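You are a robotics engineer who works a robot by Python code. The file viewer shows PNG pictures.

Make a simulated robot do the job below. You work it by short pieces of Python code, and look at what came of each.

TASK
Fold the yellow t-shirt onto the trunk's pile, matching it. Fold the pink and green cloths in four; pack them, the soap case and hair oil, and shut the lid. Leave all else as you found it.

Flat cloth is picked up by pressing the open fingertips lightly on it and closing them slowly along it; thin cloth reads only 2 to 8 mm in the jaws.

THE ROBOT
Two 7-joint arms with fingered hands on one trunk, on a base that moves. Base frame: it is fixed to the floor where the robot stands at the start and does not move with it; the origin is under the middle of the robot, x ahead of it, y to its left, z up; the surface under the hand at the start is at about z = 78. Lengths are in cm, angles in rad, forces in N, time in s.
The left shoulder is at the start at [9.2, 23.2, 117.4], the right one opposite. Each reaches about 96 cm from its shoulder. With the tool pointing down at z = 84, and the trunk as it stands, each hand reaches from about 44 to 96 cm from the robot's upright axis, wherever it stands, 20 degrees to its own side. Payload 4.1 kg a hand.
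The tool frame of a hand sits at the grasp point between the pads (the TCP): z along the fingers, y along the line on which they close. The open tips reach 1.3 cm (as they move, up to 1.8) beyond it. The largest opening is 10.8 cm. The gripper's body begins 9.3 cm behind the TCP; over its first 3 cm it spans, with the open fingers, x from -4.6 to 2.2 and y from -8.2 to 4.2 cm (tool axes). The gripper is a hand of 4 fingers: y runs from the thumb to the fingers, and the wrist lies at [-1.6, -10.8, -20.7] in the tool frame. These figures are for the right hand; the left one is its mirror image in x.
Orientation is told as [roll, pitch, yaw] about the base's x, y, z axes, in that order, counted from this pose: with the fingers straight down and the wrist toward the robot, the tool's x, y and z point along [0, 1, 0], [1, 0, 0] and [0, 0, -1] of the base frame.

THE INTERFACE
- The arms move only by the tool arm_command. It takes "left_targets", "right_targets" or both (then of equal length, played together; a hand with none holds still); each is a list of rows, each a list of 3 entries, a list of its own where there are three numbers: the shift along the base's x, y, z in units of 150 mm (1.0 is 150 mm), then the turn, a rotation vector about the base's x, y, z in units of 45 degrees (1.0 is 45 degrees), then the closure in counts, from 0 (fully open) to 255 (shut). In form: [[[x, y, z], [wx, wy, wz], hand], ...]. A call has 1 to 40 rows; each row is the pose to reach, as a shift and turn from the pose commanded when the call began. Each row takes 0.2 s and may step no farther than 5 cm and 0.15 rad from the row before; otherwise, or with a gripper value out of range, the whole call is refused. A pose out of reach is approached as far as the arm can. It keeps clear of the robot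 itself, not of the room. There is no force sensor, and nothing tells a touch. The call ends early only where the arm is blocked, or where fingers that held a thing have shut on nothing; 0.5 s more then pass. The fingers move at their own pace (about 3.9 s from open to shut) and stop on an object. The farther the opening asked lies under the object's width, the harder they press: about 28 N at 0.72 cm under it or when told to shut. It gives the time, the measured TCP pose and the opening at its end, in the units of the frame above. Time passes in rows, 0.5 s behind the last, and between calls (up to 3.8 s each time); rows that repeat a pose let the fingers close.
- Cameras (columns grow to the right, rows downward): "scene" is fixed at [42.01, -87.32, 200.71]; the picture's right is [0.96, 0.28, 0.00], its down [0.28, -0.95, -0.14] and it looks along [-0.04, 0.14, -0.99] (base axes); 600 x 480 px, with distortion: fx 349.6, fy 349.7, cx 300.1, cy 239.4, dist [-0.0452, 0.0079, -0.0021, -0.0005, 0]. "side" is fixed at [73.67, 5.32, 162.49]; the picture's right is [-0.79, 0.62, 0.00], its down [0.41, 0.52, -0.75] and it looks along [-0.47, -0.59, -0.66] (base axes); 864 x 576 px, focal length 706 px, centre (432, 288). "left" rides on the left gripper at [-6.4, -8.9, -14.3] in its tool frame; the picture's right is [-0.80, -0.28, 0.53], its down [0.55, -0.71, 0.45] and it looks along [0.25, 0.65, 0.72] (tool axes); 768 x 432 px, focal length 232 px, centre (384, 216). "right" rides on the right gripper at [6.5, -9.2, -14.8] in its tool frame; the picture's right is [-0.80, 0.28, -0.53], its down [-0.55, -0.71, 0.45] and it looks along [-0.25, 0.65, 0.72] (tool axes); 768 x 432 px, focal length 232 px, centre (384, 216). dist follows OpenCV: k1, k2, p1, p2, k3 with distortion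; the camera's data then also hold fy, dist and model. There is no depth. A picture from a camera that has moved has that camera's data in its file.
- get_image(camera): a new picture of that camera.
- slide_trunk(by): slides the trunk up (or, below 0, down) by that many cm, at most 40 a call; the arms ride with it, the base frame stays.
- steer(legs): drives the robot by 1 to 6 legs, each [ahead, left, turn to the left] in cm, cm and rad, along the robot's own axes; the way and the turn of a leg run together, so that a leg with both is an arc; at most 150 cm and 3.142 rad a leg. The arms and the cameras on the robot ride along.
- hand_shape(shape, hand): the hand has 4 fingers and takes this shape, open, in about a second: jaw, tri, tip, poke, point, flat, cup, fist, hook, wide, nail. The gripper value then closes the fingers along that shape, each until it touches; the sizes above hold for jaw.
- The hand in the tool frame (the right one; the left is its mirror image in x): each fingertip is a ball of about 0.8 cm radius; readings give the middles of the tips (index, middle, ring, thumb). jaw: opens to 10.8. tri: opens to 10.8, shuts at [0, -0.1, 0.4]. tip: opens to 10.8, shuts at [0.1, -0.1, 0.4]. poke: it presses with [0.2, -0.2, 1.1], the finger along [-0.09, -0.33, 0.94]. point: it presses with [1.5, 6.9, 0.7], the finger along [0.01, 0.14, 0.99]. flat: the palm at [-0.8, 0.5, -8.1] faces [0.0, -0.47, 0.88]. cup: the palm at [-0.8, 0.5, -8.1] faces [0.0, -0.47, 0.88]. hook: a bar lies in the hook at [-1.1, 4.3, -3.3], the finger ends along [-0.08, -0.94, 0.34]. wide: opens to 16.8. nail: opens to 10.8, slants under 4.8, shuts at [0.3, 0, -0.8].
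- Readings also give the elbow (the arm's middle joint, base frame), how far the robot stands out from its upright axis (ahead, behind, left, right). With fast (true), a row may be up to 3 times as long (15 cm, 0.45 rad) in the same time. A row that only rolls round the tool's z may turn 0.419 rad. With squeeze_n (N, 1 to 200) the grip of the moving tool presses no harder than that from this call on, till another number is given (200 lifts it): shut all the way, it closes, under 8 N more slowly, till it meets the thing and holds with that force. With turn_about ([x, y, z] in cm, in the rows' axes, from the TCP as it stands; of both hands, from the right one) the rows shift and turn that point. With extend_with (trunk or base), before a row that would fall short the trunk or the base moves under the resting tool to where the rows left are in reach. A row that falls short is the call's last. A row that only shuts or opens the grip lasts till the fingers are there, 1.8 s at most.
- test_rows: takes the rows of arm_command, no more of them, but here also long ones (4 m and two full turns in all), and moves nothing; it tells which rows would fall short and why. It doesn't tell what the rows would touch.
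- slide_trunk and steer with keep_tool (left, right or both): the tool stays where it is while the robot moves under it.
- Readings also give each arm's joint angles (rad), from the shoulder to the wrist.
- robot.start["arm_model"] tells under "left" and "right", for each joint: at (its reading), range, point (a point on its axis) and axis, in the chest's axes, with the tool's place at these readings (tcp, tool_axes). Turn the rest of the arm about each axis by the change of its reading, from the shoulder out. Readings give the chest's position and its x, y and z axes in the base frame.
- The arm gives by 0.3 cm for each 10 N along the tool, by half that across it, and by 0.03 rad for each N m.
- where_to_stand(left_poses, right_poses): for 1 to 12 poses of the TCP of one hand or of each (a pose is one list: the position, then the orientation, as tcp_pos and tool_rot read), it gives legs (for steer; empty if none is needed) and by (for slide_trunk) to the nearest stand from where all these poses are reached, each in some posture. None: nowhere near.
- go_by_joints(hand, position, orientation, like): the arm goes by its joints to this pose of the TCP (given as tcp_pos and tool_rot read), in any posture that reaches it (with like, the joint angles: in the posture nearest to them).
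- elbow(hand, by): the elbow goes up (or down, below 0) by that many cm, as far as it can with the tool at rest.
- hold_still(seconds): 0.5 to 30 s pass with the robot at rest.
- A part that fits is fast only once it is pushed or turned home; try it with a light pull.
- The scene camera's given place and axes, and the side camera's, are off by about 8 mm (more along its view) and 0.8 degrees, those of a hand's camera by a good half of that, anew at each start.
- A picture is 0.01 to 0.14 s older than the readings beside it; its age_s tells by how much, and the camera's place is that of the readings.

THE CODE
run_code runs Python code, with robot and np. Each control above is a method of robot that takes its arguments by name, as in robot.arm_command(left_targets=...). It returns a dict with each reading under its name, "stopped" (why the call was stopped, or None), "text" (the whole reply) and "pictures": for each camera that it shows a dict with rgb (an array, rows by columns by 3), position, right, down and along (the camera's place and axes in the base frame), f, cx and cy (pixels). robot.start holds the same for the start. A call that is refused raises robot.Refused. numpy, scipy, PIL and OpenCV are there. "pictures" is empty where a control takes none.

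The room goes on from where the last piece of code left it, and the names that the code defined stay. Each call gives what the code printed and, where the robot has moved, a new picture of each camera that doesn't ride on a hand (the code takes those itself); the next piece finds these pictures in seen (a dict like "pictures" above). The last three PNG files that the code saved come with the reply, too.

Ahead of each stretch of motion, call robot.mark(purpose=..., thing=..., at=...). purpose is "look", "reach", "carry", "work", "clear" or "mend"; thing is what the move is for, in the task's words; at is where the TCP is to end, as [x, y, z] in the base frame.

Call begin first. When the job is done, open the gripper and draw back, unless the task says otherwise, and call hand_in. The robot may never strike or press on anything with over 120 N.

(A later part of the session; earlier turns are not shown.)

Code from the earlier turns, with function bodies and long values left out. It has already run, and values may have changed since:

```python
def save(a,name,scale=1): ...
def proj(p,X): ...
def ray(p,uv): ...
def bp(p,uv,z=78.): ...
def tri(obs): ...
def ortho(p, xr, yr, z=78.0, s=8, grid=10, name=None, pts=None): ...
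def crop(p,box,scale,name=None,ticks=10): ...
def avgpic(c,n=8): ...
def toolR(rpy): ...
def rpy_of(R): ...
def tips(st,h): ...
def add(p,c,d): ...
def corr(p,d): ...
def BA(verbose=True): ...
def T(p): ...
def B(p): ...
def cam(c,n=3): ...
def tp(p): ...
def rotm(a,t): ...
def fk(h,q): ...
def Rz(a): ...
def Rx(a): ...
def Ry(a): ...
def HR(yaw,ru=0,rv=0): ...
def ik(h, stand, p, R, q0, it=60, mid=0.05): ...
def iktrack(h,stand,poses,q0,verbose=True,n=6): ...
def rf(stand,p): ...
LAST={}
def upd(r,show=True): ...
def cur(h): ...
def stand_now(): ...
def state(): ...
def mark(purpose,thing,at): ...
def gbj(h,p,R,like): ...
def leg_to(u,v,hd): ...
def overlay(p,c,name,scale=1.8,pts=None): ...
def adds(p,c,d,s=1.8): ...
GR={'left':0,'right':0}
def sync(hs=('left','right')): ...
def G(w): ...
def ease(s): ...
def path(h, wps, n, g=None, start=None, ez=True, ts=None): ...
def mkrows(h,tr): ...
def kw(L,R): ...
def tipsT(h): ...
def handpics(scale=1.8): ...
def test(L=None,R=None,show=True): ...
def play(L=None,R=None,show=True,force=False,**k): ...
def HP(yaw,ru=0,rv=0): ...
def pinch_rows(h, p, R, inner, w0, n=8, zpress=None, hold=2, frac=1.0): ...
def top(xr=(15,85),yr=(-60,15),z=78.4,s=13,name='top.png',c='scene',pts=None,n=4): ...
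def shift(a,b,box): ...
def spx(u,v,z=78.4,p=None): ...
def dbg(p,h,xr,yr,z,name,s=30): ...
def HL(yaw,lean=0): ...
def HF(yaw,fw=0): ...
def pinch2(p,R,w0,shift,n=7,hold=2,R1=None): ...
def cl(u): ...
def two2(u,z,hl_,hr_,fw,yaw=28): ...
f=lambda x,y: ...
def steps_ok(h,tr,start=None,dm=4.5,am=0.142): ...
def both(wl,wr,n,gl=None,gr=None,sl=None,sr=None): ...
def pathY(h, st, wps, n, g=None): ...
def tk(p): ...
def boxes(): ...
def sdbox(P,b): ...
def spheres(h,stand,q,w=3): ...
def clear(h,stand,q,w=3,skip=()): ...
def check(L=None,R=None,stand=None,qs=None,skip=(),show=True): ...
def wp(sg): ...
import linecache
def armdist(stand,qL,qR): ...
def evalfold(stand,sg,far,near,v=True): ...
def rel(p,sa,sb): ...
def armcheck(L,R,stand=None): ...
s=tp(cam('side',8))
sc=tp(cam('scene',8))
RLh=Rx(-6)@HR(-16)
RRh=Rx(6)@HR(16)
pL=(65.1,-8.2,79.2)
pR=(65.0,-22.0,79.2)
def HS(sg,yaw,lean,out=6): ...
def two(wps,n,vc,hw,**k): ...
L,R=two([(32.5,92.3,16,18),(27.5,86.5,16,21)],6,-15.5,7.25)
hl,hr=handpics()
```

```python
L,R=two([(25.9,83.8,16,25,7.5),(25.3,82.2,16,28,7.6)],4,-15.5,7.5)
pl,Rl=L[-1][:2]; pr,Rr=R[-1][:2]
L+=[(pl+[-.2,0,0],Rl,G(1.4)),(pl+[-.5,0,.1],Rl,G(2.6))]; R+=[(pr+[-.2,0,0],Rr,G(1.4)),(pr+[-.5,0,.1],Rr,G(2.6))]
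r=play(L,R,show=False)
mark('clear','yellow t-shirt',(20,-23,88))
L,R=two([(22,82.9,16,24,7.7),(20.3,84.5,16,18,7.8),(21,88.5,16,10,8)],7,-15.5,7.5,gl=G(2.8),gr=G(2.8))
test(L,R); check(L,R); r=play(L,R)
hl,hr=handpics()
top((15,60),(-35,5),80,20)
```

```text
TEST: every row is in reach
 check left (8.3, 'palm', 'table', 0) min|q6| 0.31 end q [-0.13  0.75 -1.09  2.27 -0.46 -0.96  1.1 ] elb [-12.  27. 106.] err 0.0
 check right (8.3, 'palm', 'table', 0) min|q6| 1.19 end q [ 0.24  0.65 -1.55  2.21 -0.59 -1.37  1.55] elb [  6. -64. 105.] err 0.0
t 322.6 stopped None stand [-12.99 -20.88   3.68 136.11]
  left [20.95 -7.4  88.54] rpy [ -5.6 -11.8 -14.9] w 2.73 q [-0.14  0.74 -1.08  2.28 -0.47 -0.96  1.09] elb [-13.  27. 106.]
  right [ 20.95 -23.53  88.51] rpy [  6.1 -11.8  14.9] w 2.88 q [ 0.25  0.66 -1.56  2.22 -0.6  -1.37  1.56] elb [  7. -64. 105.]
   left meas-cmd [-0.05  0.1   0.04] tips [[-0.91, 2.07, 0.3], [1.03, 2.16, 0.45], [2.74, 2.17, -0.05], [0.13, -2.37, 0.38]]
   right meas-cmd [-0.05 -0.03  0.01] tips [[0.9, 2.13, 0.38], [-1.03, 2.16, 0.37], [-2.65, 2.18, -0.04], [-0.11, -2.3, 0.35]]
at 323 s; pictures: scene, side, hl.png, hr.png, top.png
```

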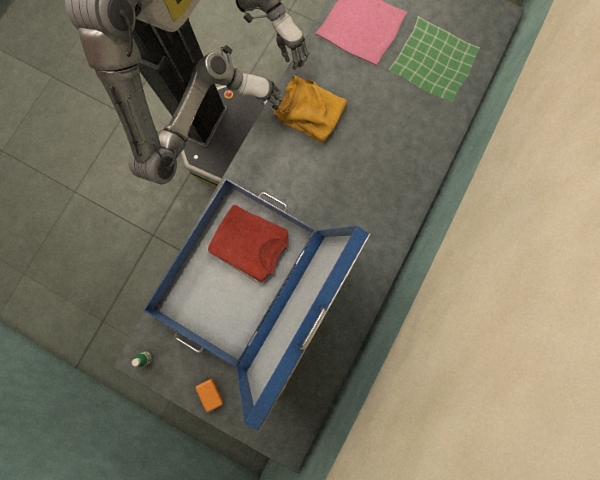

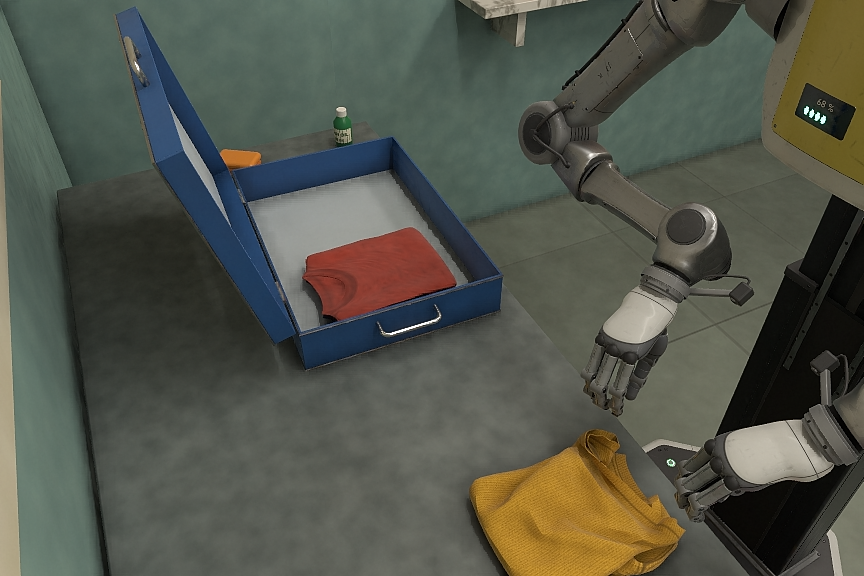

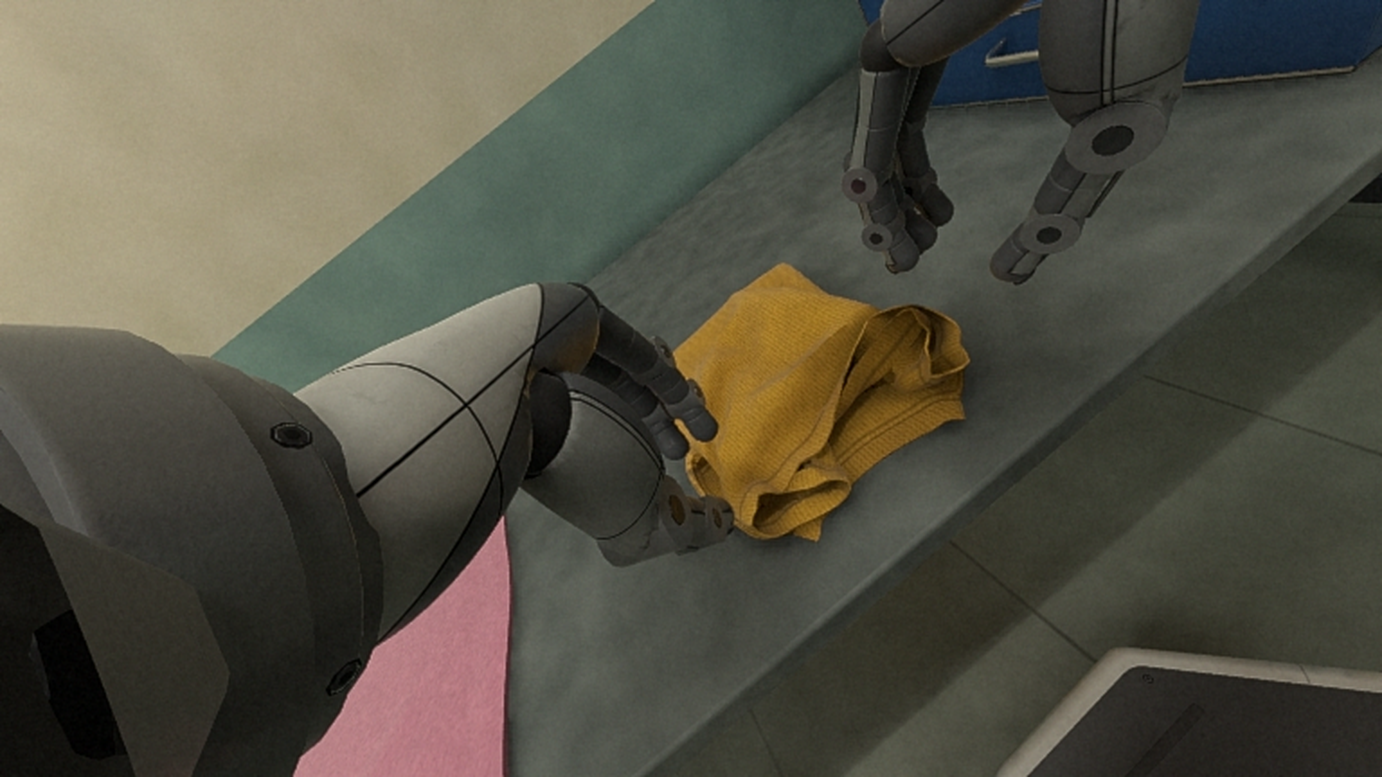

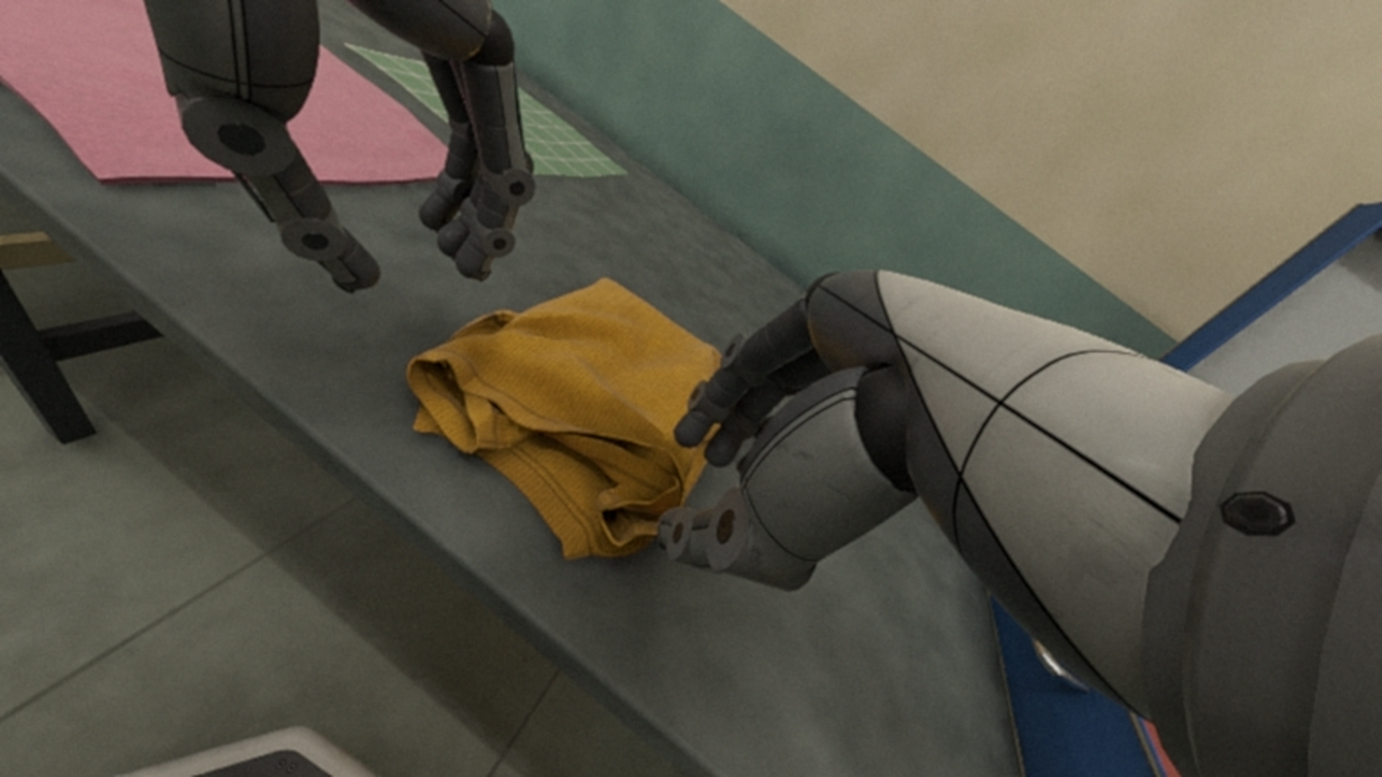

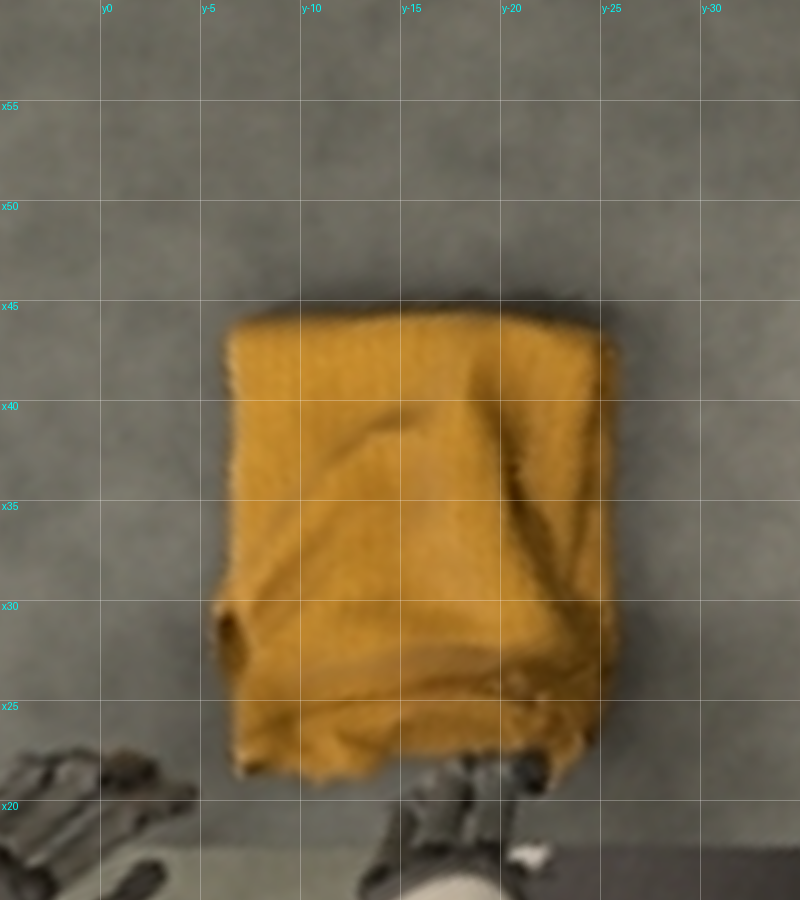

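```python
print('dome',tri([(hl,f(872,312)),(hr,f(660,452))]), tri([(hl,f(760,490)),(hr,f(425,360))]))
mark('work','yellow t-shirt: press the fold flat',(29,-22,75))
for h in('left','right'): upd(robot.hand_shape(shape='flat',hand=h))
print(LAST['left_fingertips'],LAST['right_fingertips'],LAST['left_width'],LAST['right_width'])
GR['left']=0;GR['right']=0; sync()
hl,hr=handpics()
```

```text
dome (array([ 26.07, -21.65,  83.83]), [0.3146602638590839, 0.31466026385909346]) (array([21.35, -9.02, 83.19]), [0.5292184420459277, 0.5292184420459397])
t 323.5 stopped None stand [-12.99 -20.88   3.68 136.11]
  left [20.94 -7.44 88.59] rpy [ -6.  -11.4 -14.8] w 10.37 q [-0.13  0.74 -1.08  2.28 -0.45 -0.96  1.09] elb [-12.  27. 106.]
  right [ 20.95 -23.54  88.5 ] rpy [  6.1 -11.8  14.9] w 2.88 q [ 0.25  0.66 -1.56  2.22 -0.6  -1.37  1.56] elb [  7. -64. 105.]
t 324.4 stopped None stand [-12.99 -20.88   3.68 136.11]
  left [20.93 -7.44 88.57] rpy [ -6.  -11.4 -14.8] w 10.37 q [-0.13  0.74 -1.08  2.28 -0.46 -0.96  1.09] elb [-12.  27. 106.]
  right [ 20.96 -23.52  88.51] rpy [  6.1 -11.8  14.9] w 10.37 q [ 0.25  0.66 -1.56  2.22 -0.6  -1.37  1.56] elb [  7. -64. 105.]
[[-1.32, 10.45, -2.7], [1.23, 11.54, -2.11], [3.55, 10.61, -2.53], [-1.42, 5.41, -2.96]] [[1.36, 10.22, -2.4], [-1.24, 10.67, -1.24], [-3.52, 10.0, -2.03], [1.26, 4.9, -2.51]] 10.37 10.37
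at 324 s; pictures: scene, side, hl.png, hr.png
```

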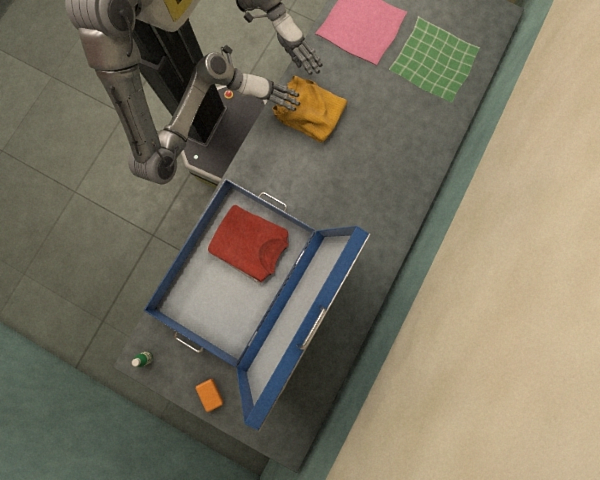

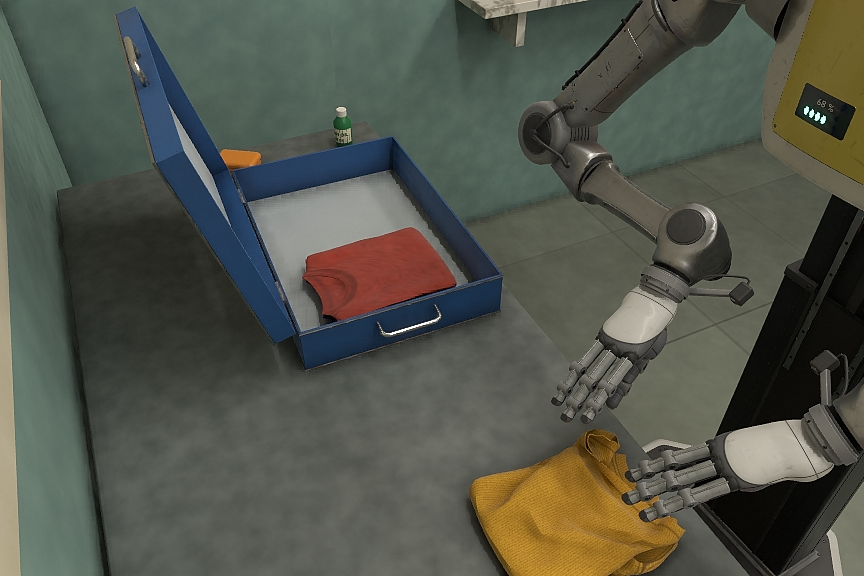

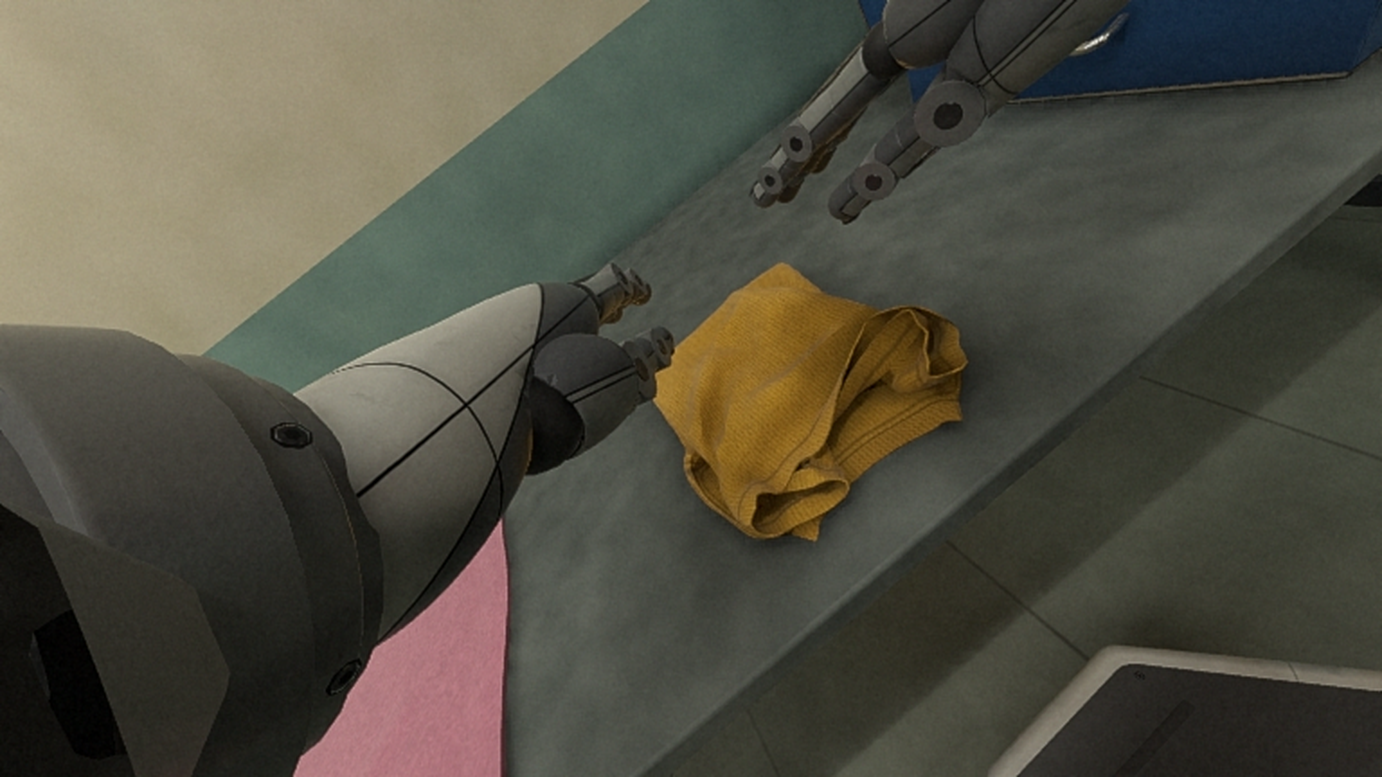

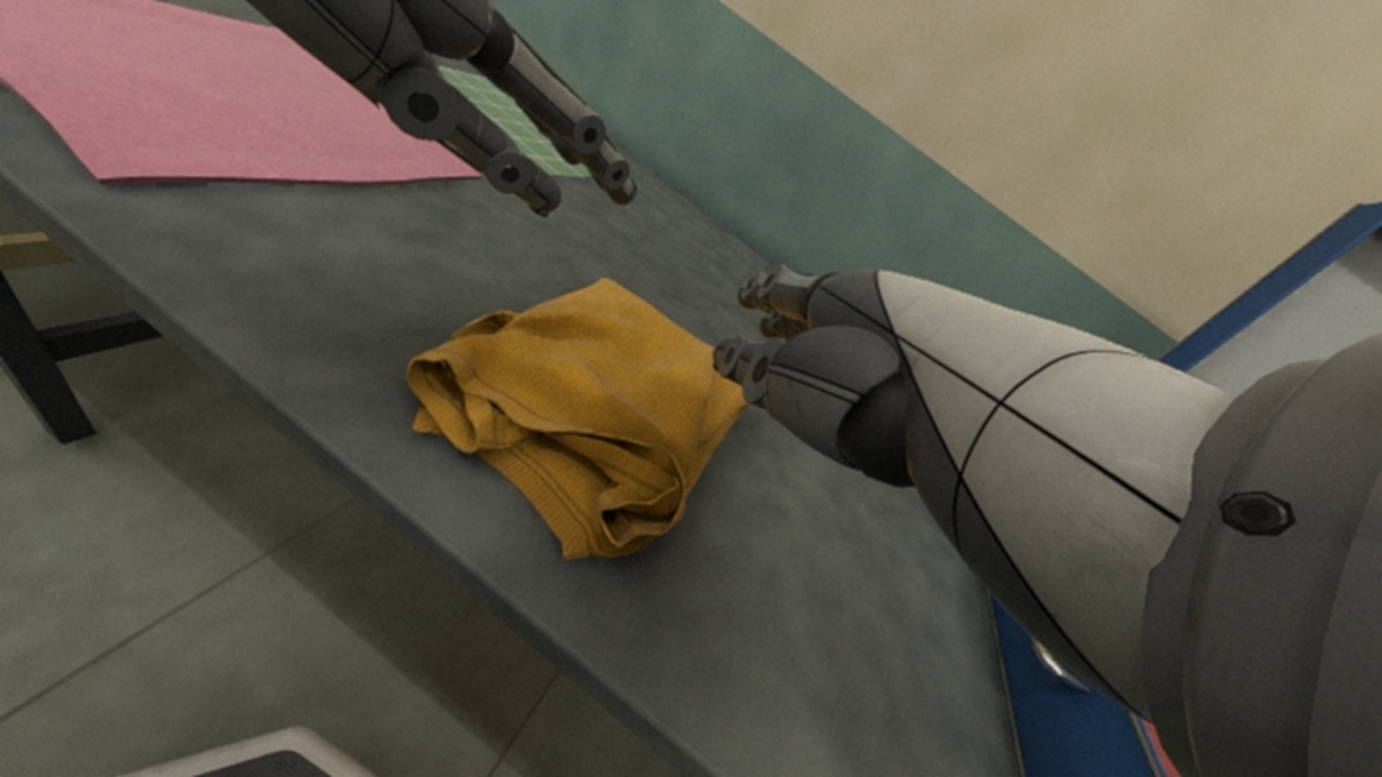

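```python
def HS(sg,yaw,lean,out=6): return Rx(-sg*out)@HL(-sg*yaw,lean)
def two(wps,n,vc,hw,out=6,**k):
    W=lambda sg:[((w[0],vc+sg*(hw if len(w)<5 else w[4]),w[1]),HS(sg,w[2],w[3],out)) for w in wps]
    return both(W(1),W(-1),n,**k)
VB=-15.9
L,R=two([(20.8,81,15,15),(20.8,76.4,15,15)],7,VB,7.7,0)
L+=[L[-1]];R+=[R[-1]]
L2,R2=two([(21.5,80.2,15,15),(25,81.6,15,15),(28.5,80.2,15,15),(29,76.4,15,15)],9,VB,7.4,0,sl=L[-1][:2],sr=R[-1][:2])
L+=L2+[L2[-1]];R+=R2+[R2[-1]]
L2,R2=two([(29.5,81,15,14),(35,86,16,8),(41,88,16,2)],6,VB,7.6,4,sl=L[-1][:2],sr=R[-1][:2])
print(len(L)); test(L+L2,R+R2); armcheck(L+L2,R+R2); check(L+L2,R+R2,skip=('table',))
r=play(L[:8],R[:8])
s=tp(cam('side',2)); crop(s,(440,380,760,576),4,'side.png',20)
```

```text
18
TEST: every row is in reach
 arms (4.0, 'cam', 'cam', 10)
 check left (39.2, 'finger', 'wall', 23) min|q6| 0.67 end q [ 0.42  0.65 -1.06  1.95  0.15 -1.06  1.  ] elb [  9.  24. 108.] err 0.0
 check right (11.1, 'fore', 'front', 16) min|q6| 1.11 end q [ 0.61  0.65 -1.34  1.94  0.05 -1.16  1.41] elb [ 20. -62. 111.] err 0.0
t 326.5 stopped None stand [-12.99 -20.88   3.68 136.11]
  left [20.8  -8.15 76.36] rpy [  0.1 -14.9 -15.3] w 10.37 q [-0.22  0.57 -1.03  1.82 -0.84 -0.67  1.29] elb [-16.  21. 103.]
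  right [ 20.76 -23.61  76.38] rpy [ -0.1 -14.9  15.1] w 10.37 q [ 0.21  0.56 -1.62  1.79 -0.78 -1.24  1.76] elb [  5. -61. 103.]
   left meas-cmd [ 0.    0.05 -0.04] tips [[-1.32, 10.45, -2.7], [1.02, 11.5, -2.07], [3.55, 10.61, -2.53], [-1.42, 5.41, -2.96]]
   right meas-cmd [-0.04 -0.01 -0.02] tips [[1.3, 10.42, -2.68], [-1.16, 11.37, -2.07], [-3.48, 10.52, -2.63], [1.39, 5.41, -2.95]]
at 327 s; pictures: scene, side, side.png
```

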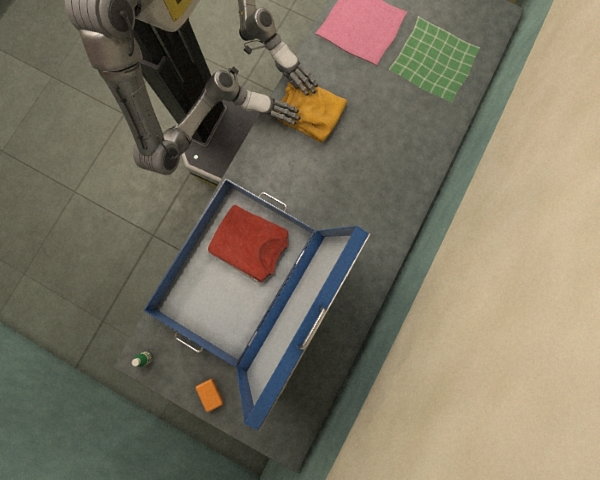

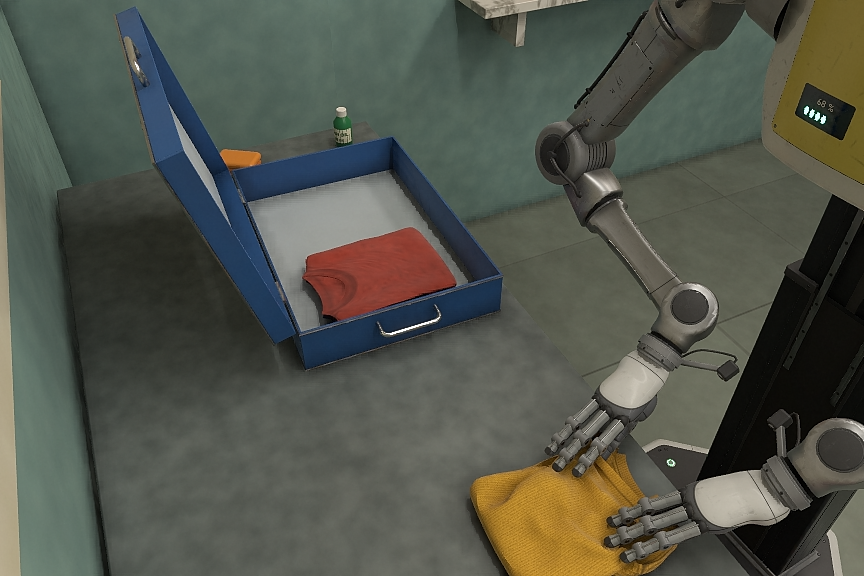

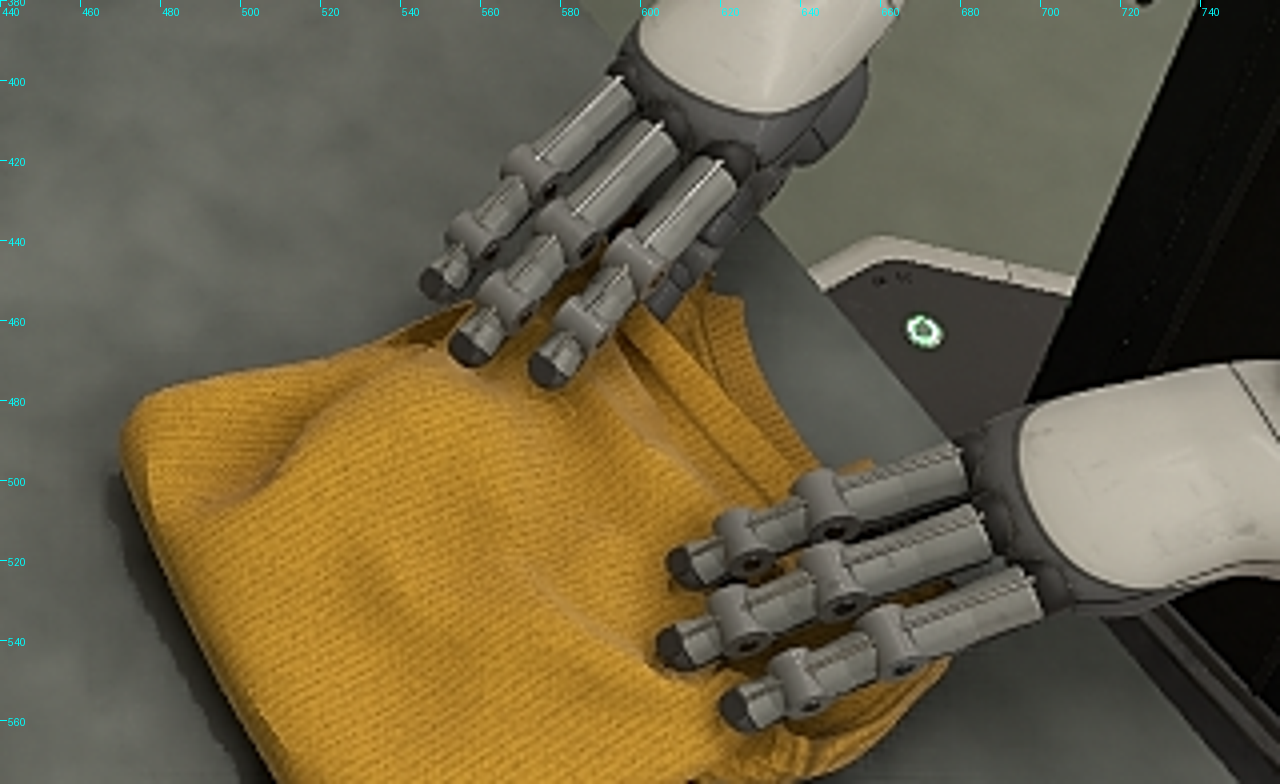

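```python
r=play(L[8:]+L2,R[8:]+R2)
hl,hr=handpics()
s=tp(cam('side',4)); crop(s,(440,380,760,576),4,'side.png',20)
```

```text
t 330.3 stopped None stand [-13.   -20.88   3.68 136.13]
  left [41.02 -8.28 88.01] rpy [ -3.8  -3.1 -16. ] w 10.37 q [ 0.43  0.66 -1.07  1.96  0.14 -1.06  1.01] elb [  9.  24. 108.]
  right [ 41.   -23.5   87.94] rpy [ 3.9 -2.9 15.8] w 10.37 q [ 0.65  0.67 -1.39  1.96  0.05 -1.16  1.46] elb [ 21. -62. 112.]
   left meas-cmd [0.02 0.02 0.01] tips [[-1.32, 10.45, -2.7], [1.02, 11.5, -2.07], [3.55, 10.61, -2.53], [-1.48, 5.29, -2.99]]
   right meas-cmd [ 0.    0.   -0.06] tips [[1.3, 10.42, -2.68], [-1.16, 11.37, -2.07], [-3.48, 10.52, -2.63], [1.37, 5.26, -3.01]]
at 330 s; pictures: scene, side, hl.png, hr.png, side.png
```

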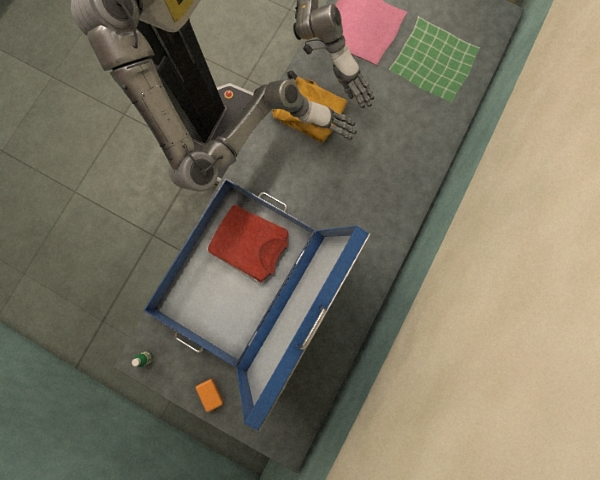

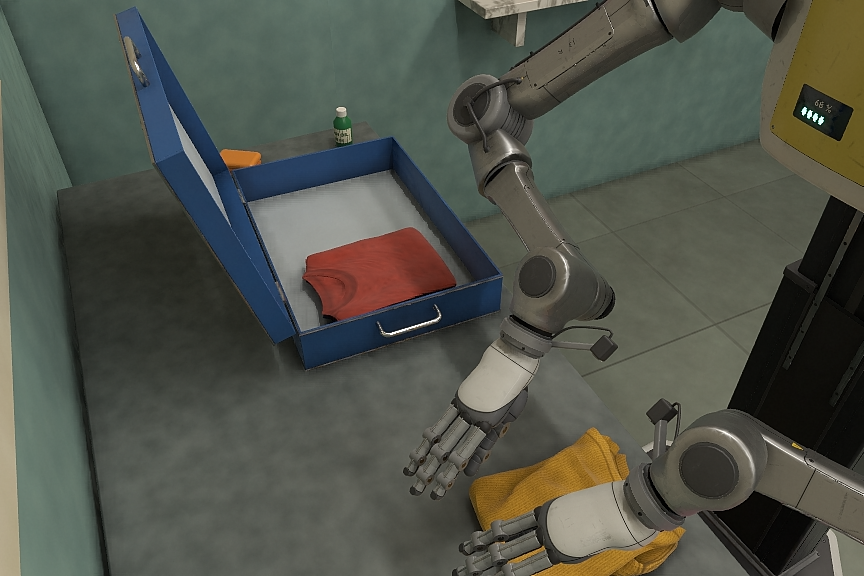

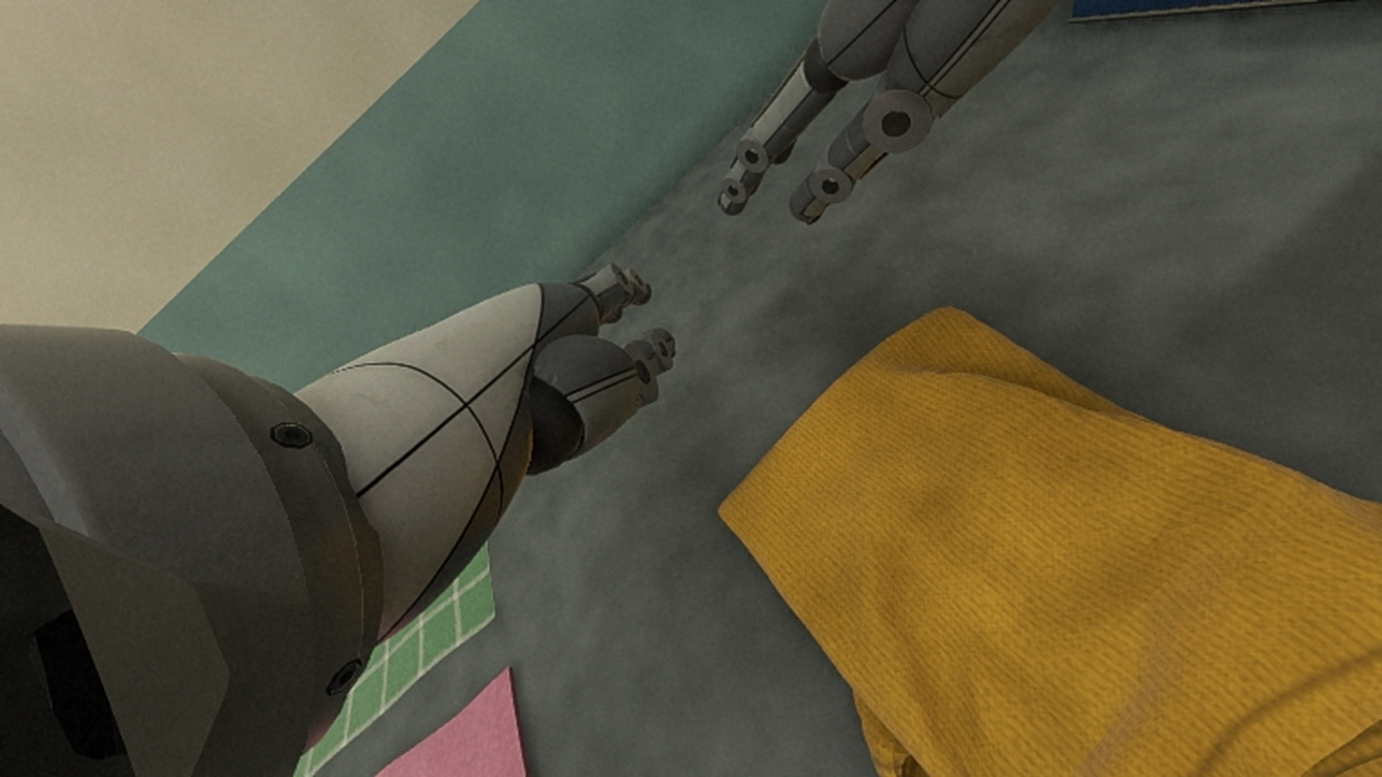

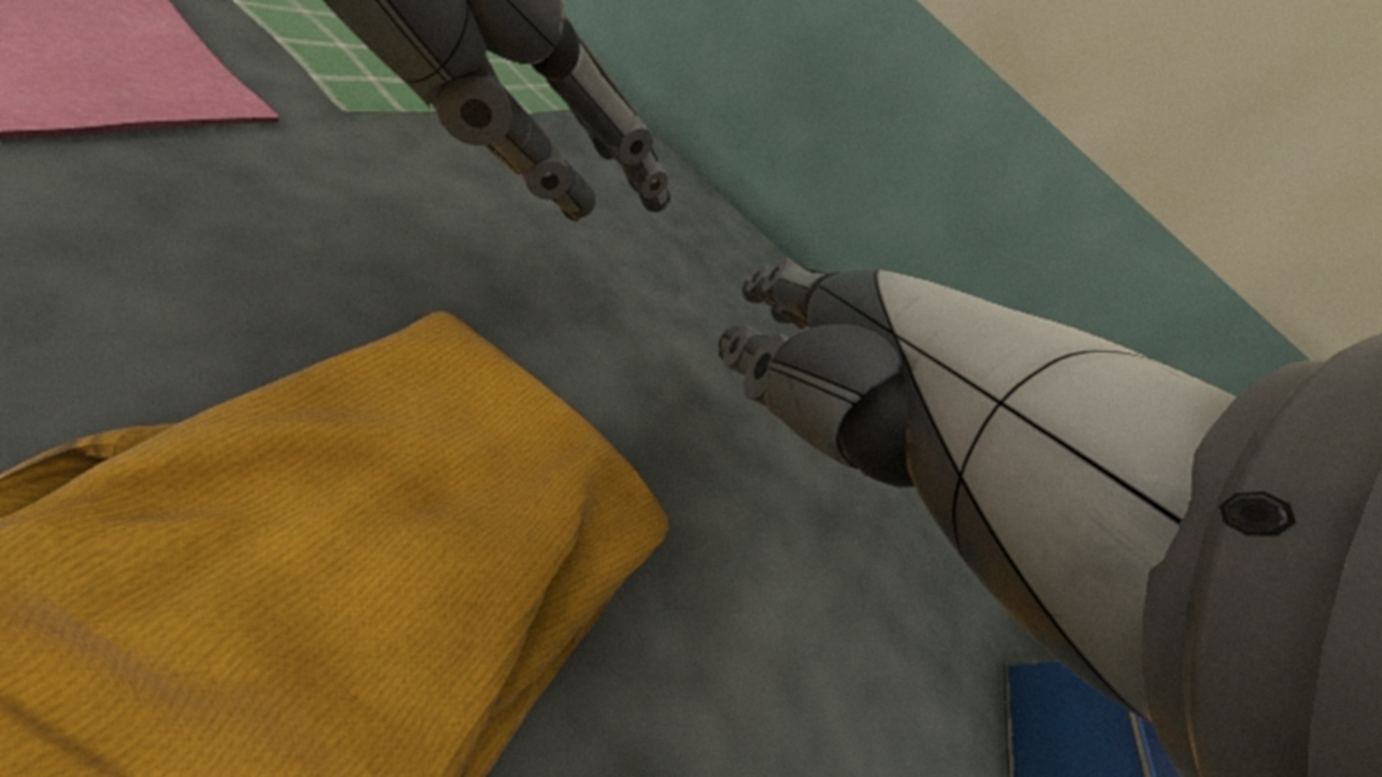

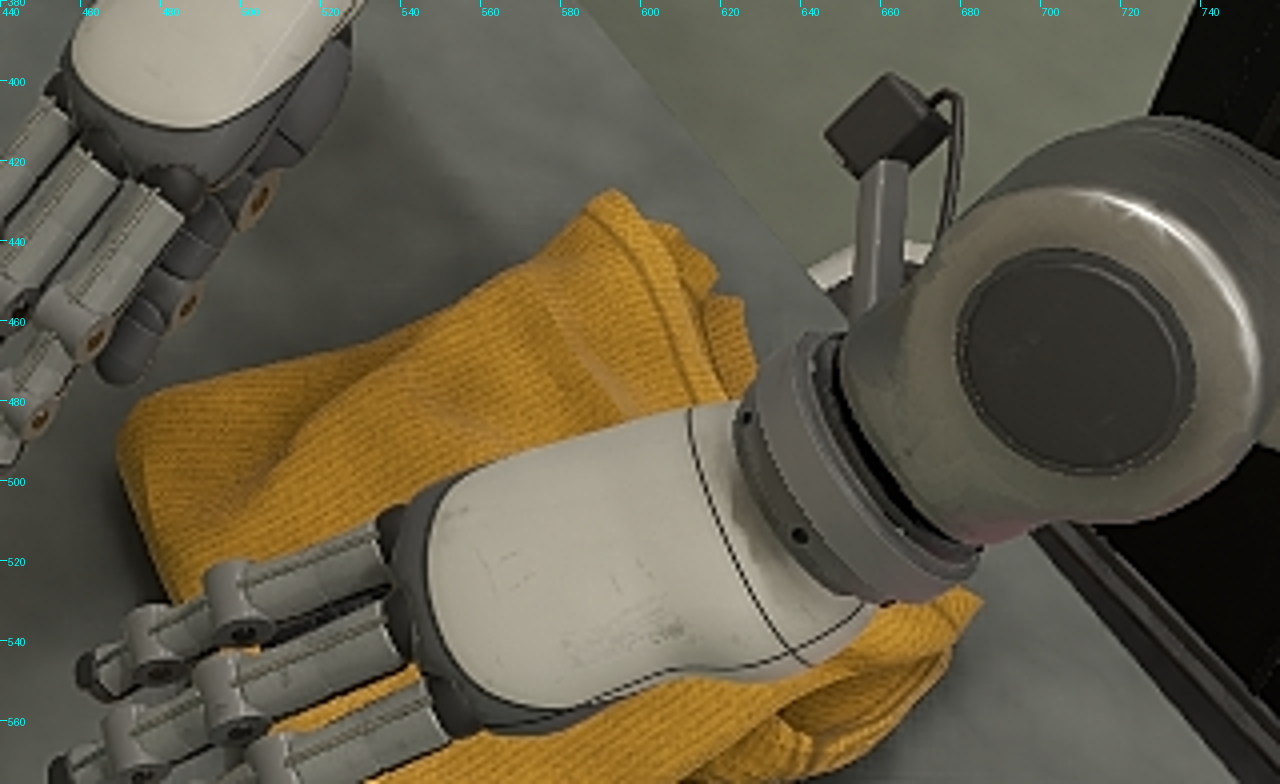

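```python
mark('reach','yellow t-shirt: crease, to carry it',(42,-23.3,79.7))
for h in('left','right'): upd(robot.hand_shape(shape='jaw',hand=h),False)
GR['left']=0;GR['right']=0; sync()
print('Lc',tri([(hl,f(720,513)),(hr,f(440,312))]),'Rc',tri([(hl,f(950,307)),(hr,f(668,525)),(s,(474,483))]))
ortho(hl,(30,50),(-28,-2),79.6,36,2,'dl.png')
sc=tp(cam('scene',8)); ortho(sc,(16,60),(-112,-50),81,16,5,'c1.png')
s=tp(cam('side',8)); crop(s,(400,0,640,240),4,'side.png',20)
print('wall',[bp(sc,uv,0).round(0) for uv in [(0,327),(60,360),(105,385)]],[bp(s,uv,0).round(0) for uv in [(470,220),(680,160)]])
```

```text
Lc (array([43.49, -6.43, 79.87]), [0.040917397250002895, 0.0409173972499799]) Rc (array([ 42.55, -25.09,  80.93]), [0.12574516691704338, 0.140212099957517, 0.14718753831809456])
wall [array([ -81., -178.,    0.]), array([ -39., -176.,    0.]), array([  -9., -175.,    0.])] [array([ -39., -176.,    0.]), array([-143., -176.,    0.])]
at 332 s; pictures: scene, side, dl.png, c1.png, side.png
```

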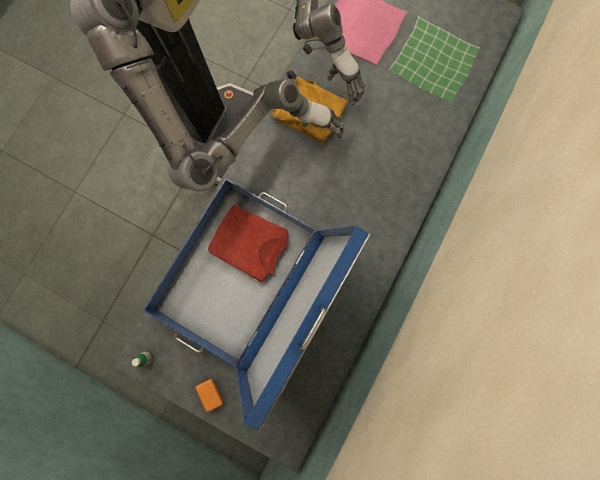

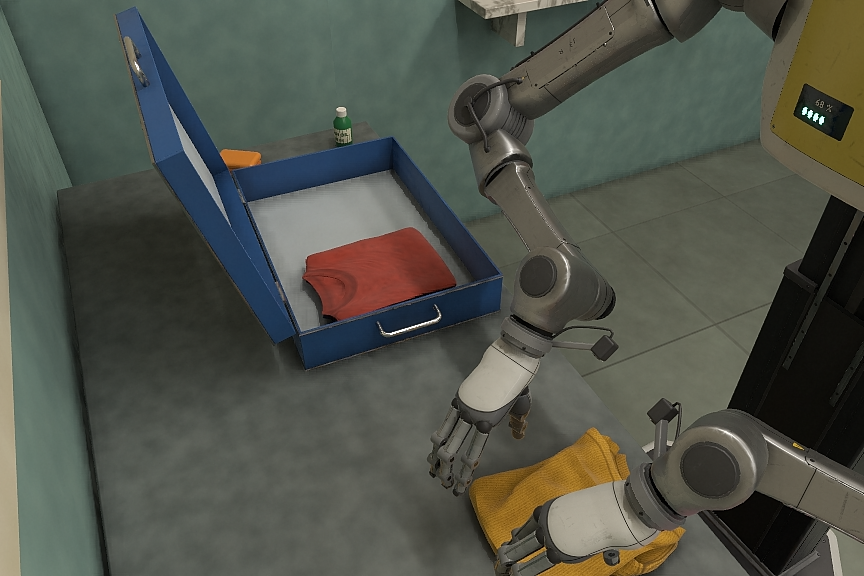

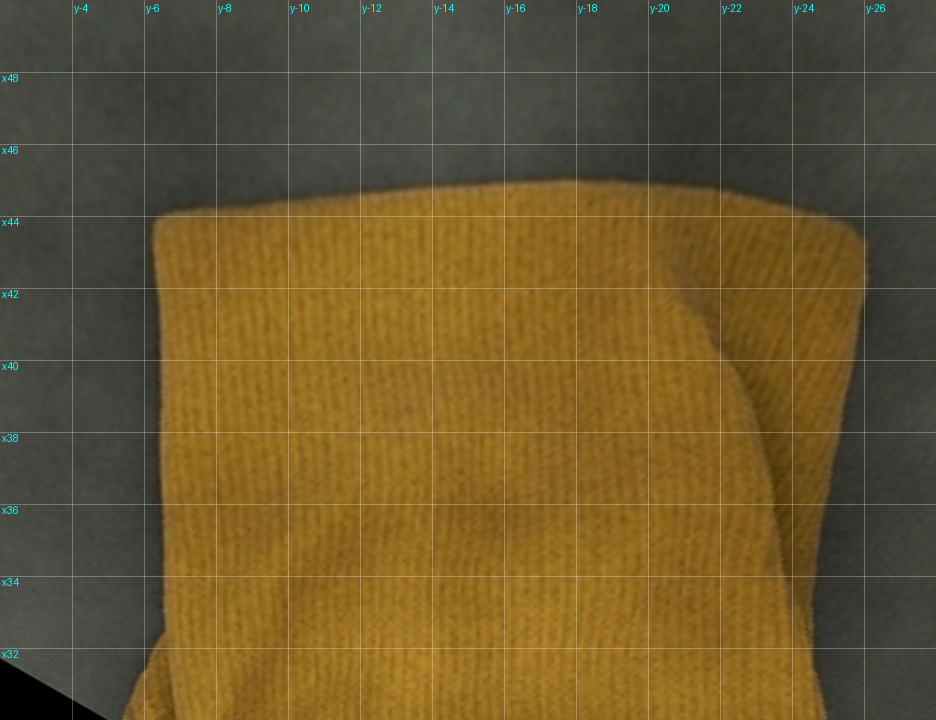

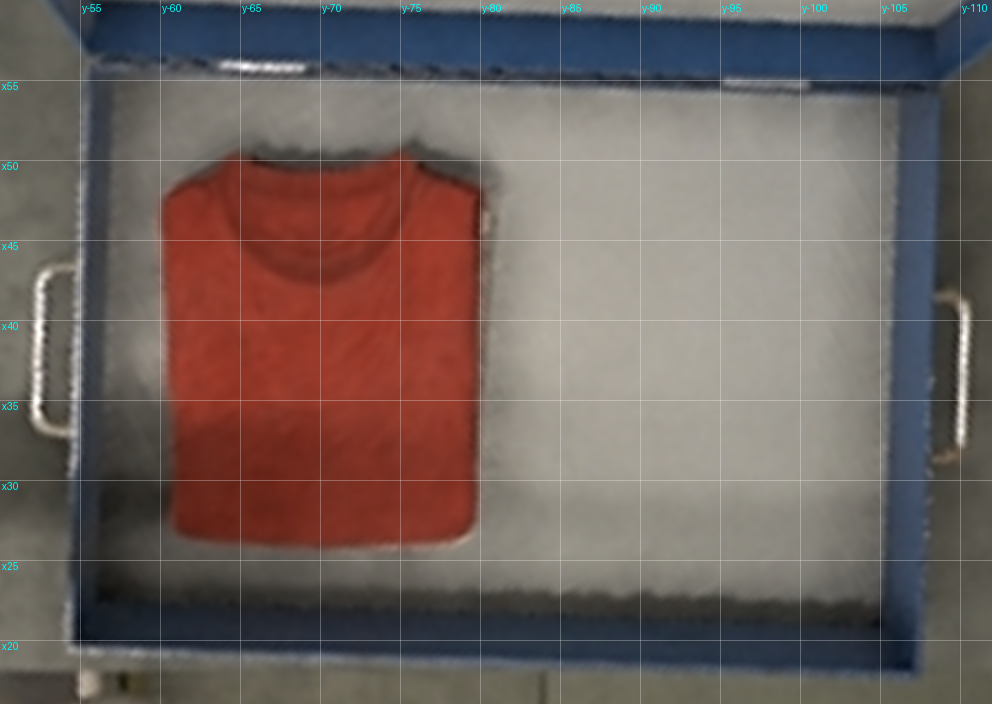

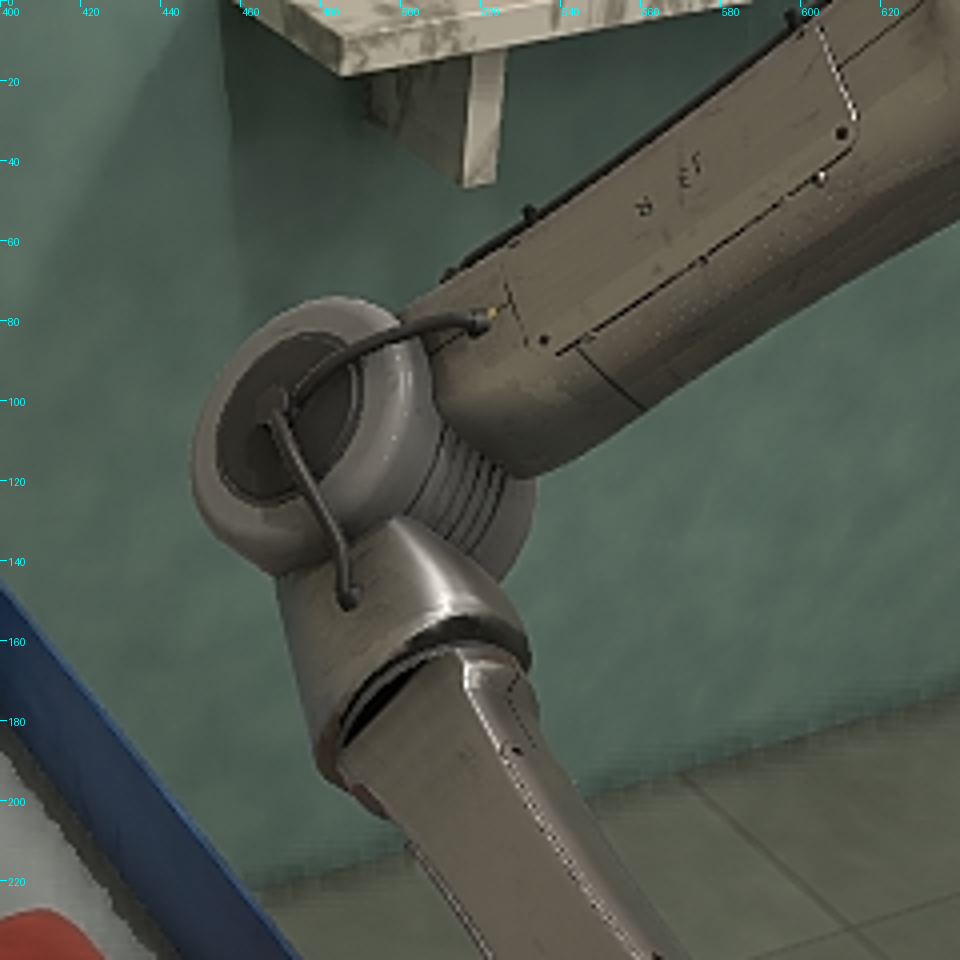

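```python
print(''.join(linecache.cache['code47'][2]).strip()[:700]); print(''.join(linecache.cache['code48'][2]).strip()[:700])
RL=HS(1,15,-9,6); RR=HS(-1,15,-9,6)
pL=(42.3,-8.4,79.6); pR=(42.0,-23.2,79.6)
L,R=both([((42,-8.3,85),HS(1,15,-6,6)),((42.3,-8.4,83.2),RL)],[((41.8,-23.3,85.3),HS(-1,15,-6,6)),((42,-23.2,83.6),RR)],12,gl=G(3.5),gr=G(3.5))
test(L,R); check(L,R); armcheck(L,R)
r=play(L,R)
print(tipsT('left'),tipsT('right'))
hl,hr=handpics()
```

```text
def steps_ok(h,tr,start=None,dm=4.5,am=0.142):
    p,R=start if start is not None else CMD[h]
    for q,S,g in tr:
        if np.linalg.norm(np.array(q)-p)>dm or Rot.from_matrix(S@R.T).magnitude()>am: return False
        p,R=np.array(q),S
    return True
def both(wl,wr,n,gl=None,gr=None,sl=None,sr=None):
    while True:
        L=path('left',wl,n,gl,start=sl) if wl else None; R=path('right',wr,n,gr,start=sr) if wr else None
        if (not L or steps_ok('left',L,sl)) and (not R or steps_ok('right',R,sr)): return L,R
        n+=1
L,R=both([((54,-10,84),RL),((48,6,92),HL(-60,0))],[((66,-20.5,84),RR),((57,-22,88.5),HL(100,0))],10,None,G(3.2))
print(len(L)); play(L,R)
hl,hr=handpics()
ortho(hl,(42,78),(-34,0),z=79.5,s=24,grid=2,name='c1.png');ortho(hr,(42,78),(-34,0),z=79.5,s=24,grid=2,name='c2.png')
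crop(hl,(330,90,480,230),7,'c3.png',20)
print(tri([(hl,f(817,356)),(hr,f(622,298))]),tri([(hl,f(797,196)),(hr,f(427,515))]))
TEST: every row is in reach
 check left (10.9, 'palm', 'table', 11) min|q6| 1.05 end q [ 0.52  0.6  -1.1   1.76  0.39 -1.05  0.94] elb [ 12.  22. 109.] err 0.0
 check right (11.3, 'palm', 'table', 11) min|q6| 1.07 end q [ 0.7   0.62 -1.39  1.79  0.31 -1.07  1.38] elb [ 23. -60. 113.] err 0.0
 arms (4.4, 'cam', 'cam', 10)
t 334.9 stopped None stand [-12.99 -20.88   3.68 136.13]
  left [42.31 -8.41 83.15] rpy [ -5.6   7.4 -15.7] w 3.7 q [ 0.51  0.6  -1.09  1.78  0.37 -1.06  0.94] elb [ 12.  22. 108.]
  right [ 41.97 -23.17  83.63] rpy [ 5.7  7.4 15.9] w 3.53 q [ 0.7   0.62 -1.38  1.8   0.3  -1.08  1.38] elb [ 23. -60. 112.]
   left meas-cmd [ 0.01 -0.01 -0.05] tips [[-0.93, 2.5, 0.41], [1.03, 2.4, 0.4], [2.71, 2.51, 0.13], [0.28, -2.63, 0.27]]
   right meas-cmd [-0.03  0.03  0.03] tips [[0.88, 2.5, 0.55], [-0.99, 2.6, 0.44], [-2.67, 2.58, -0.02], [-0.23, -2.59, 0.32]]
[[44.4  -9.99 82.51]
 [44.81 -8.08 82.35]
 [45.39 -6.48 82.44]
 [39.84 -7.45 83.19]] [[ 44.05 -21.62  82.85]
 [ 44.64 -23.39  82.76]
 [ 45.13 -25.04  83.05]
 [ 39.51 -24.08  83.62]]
at 335 s; pictures: scene, side, hl.png, hr.png
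```

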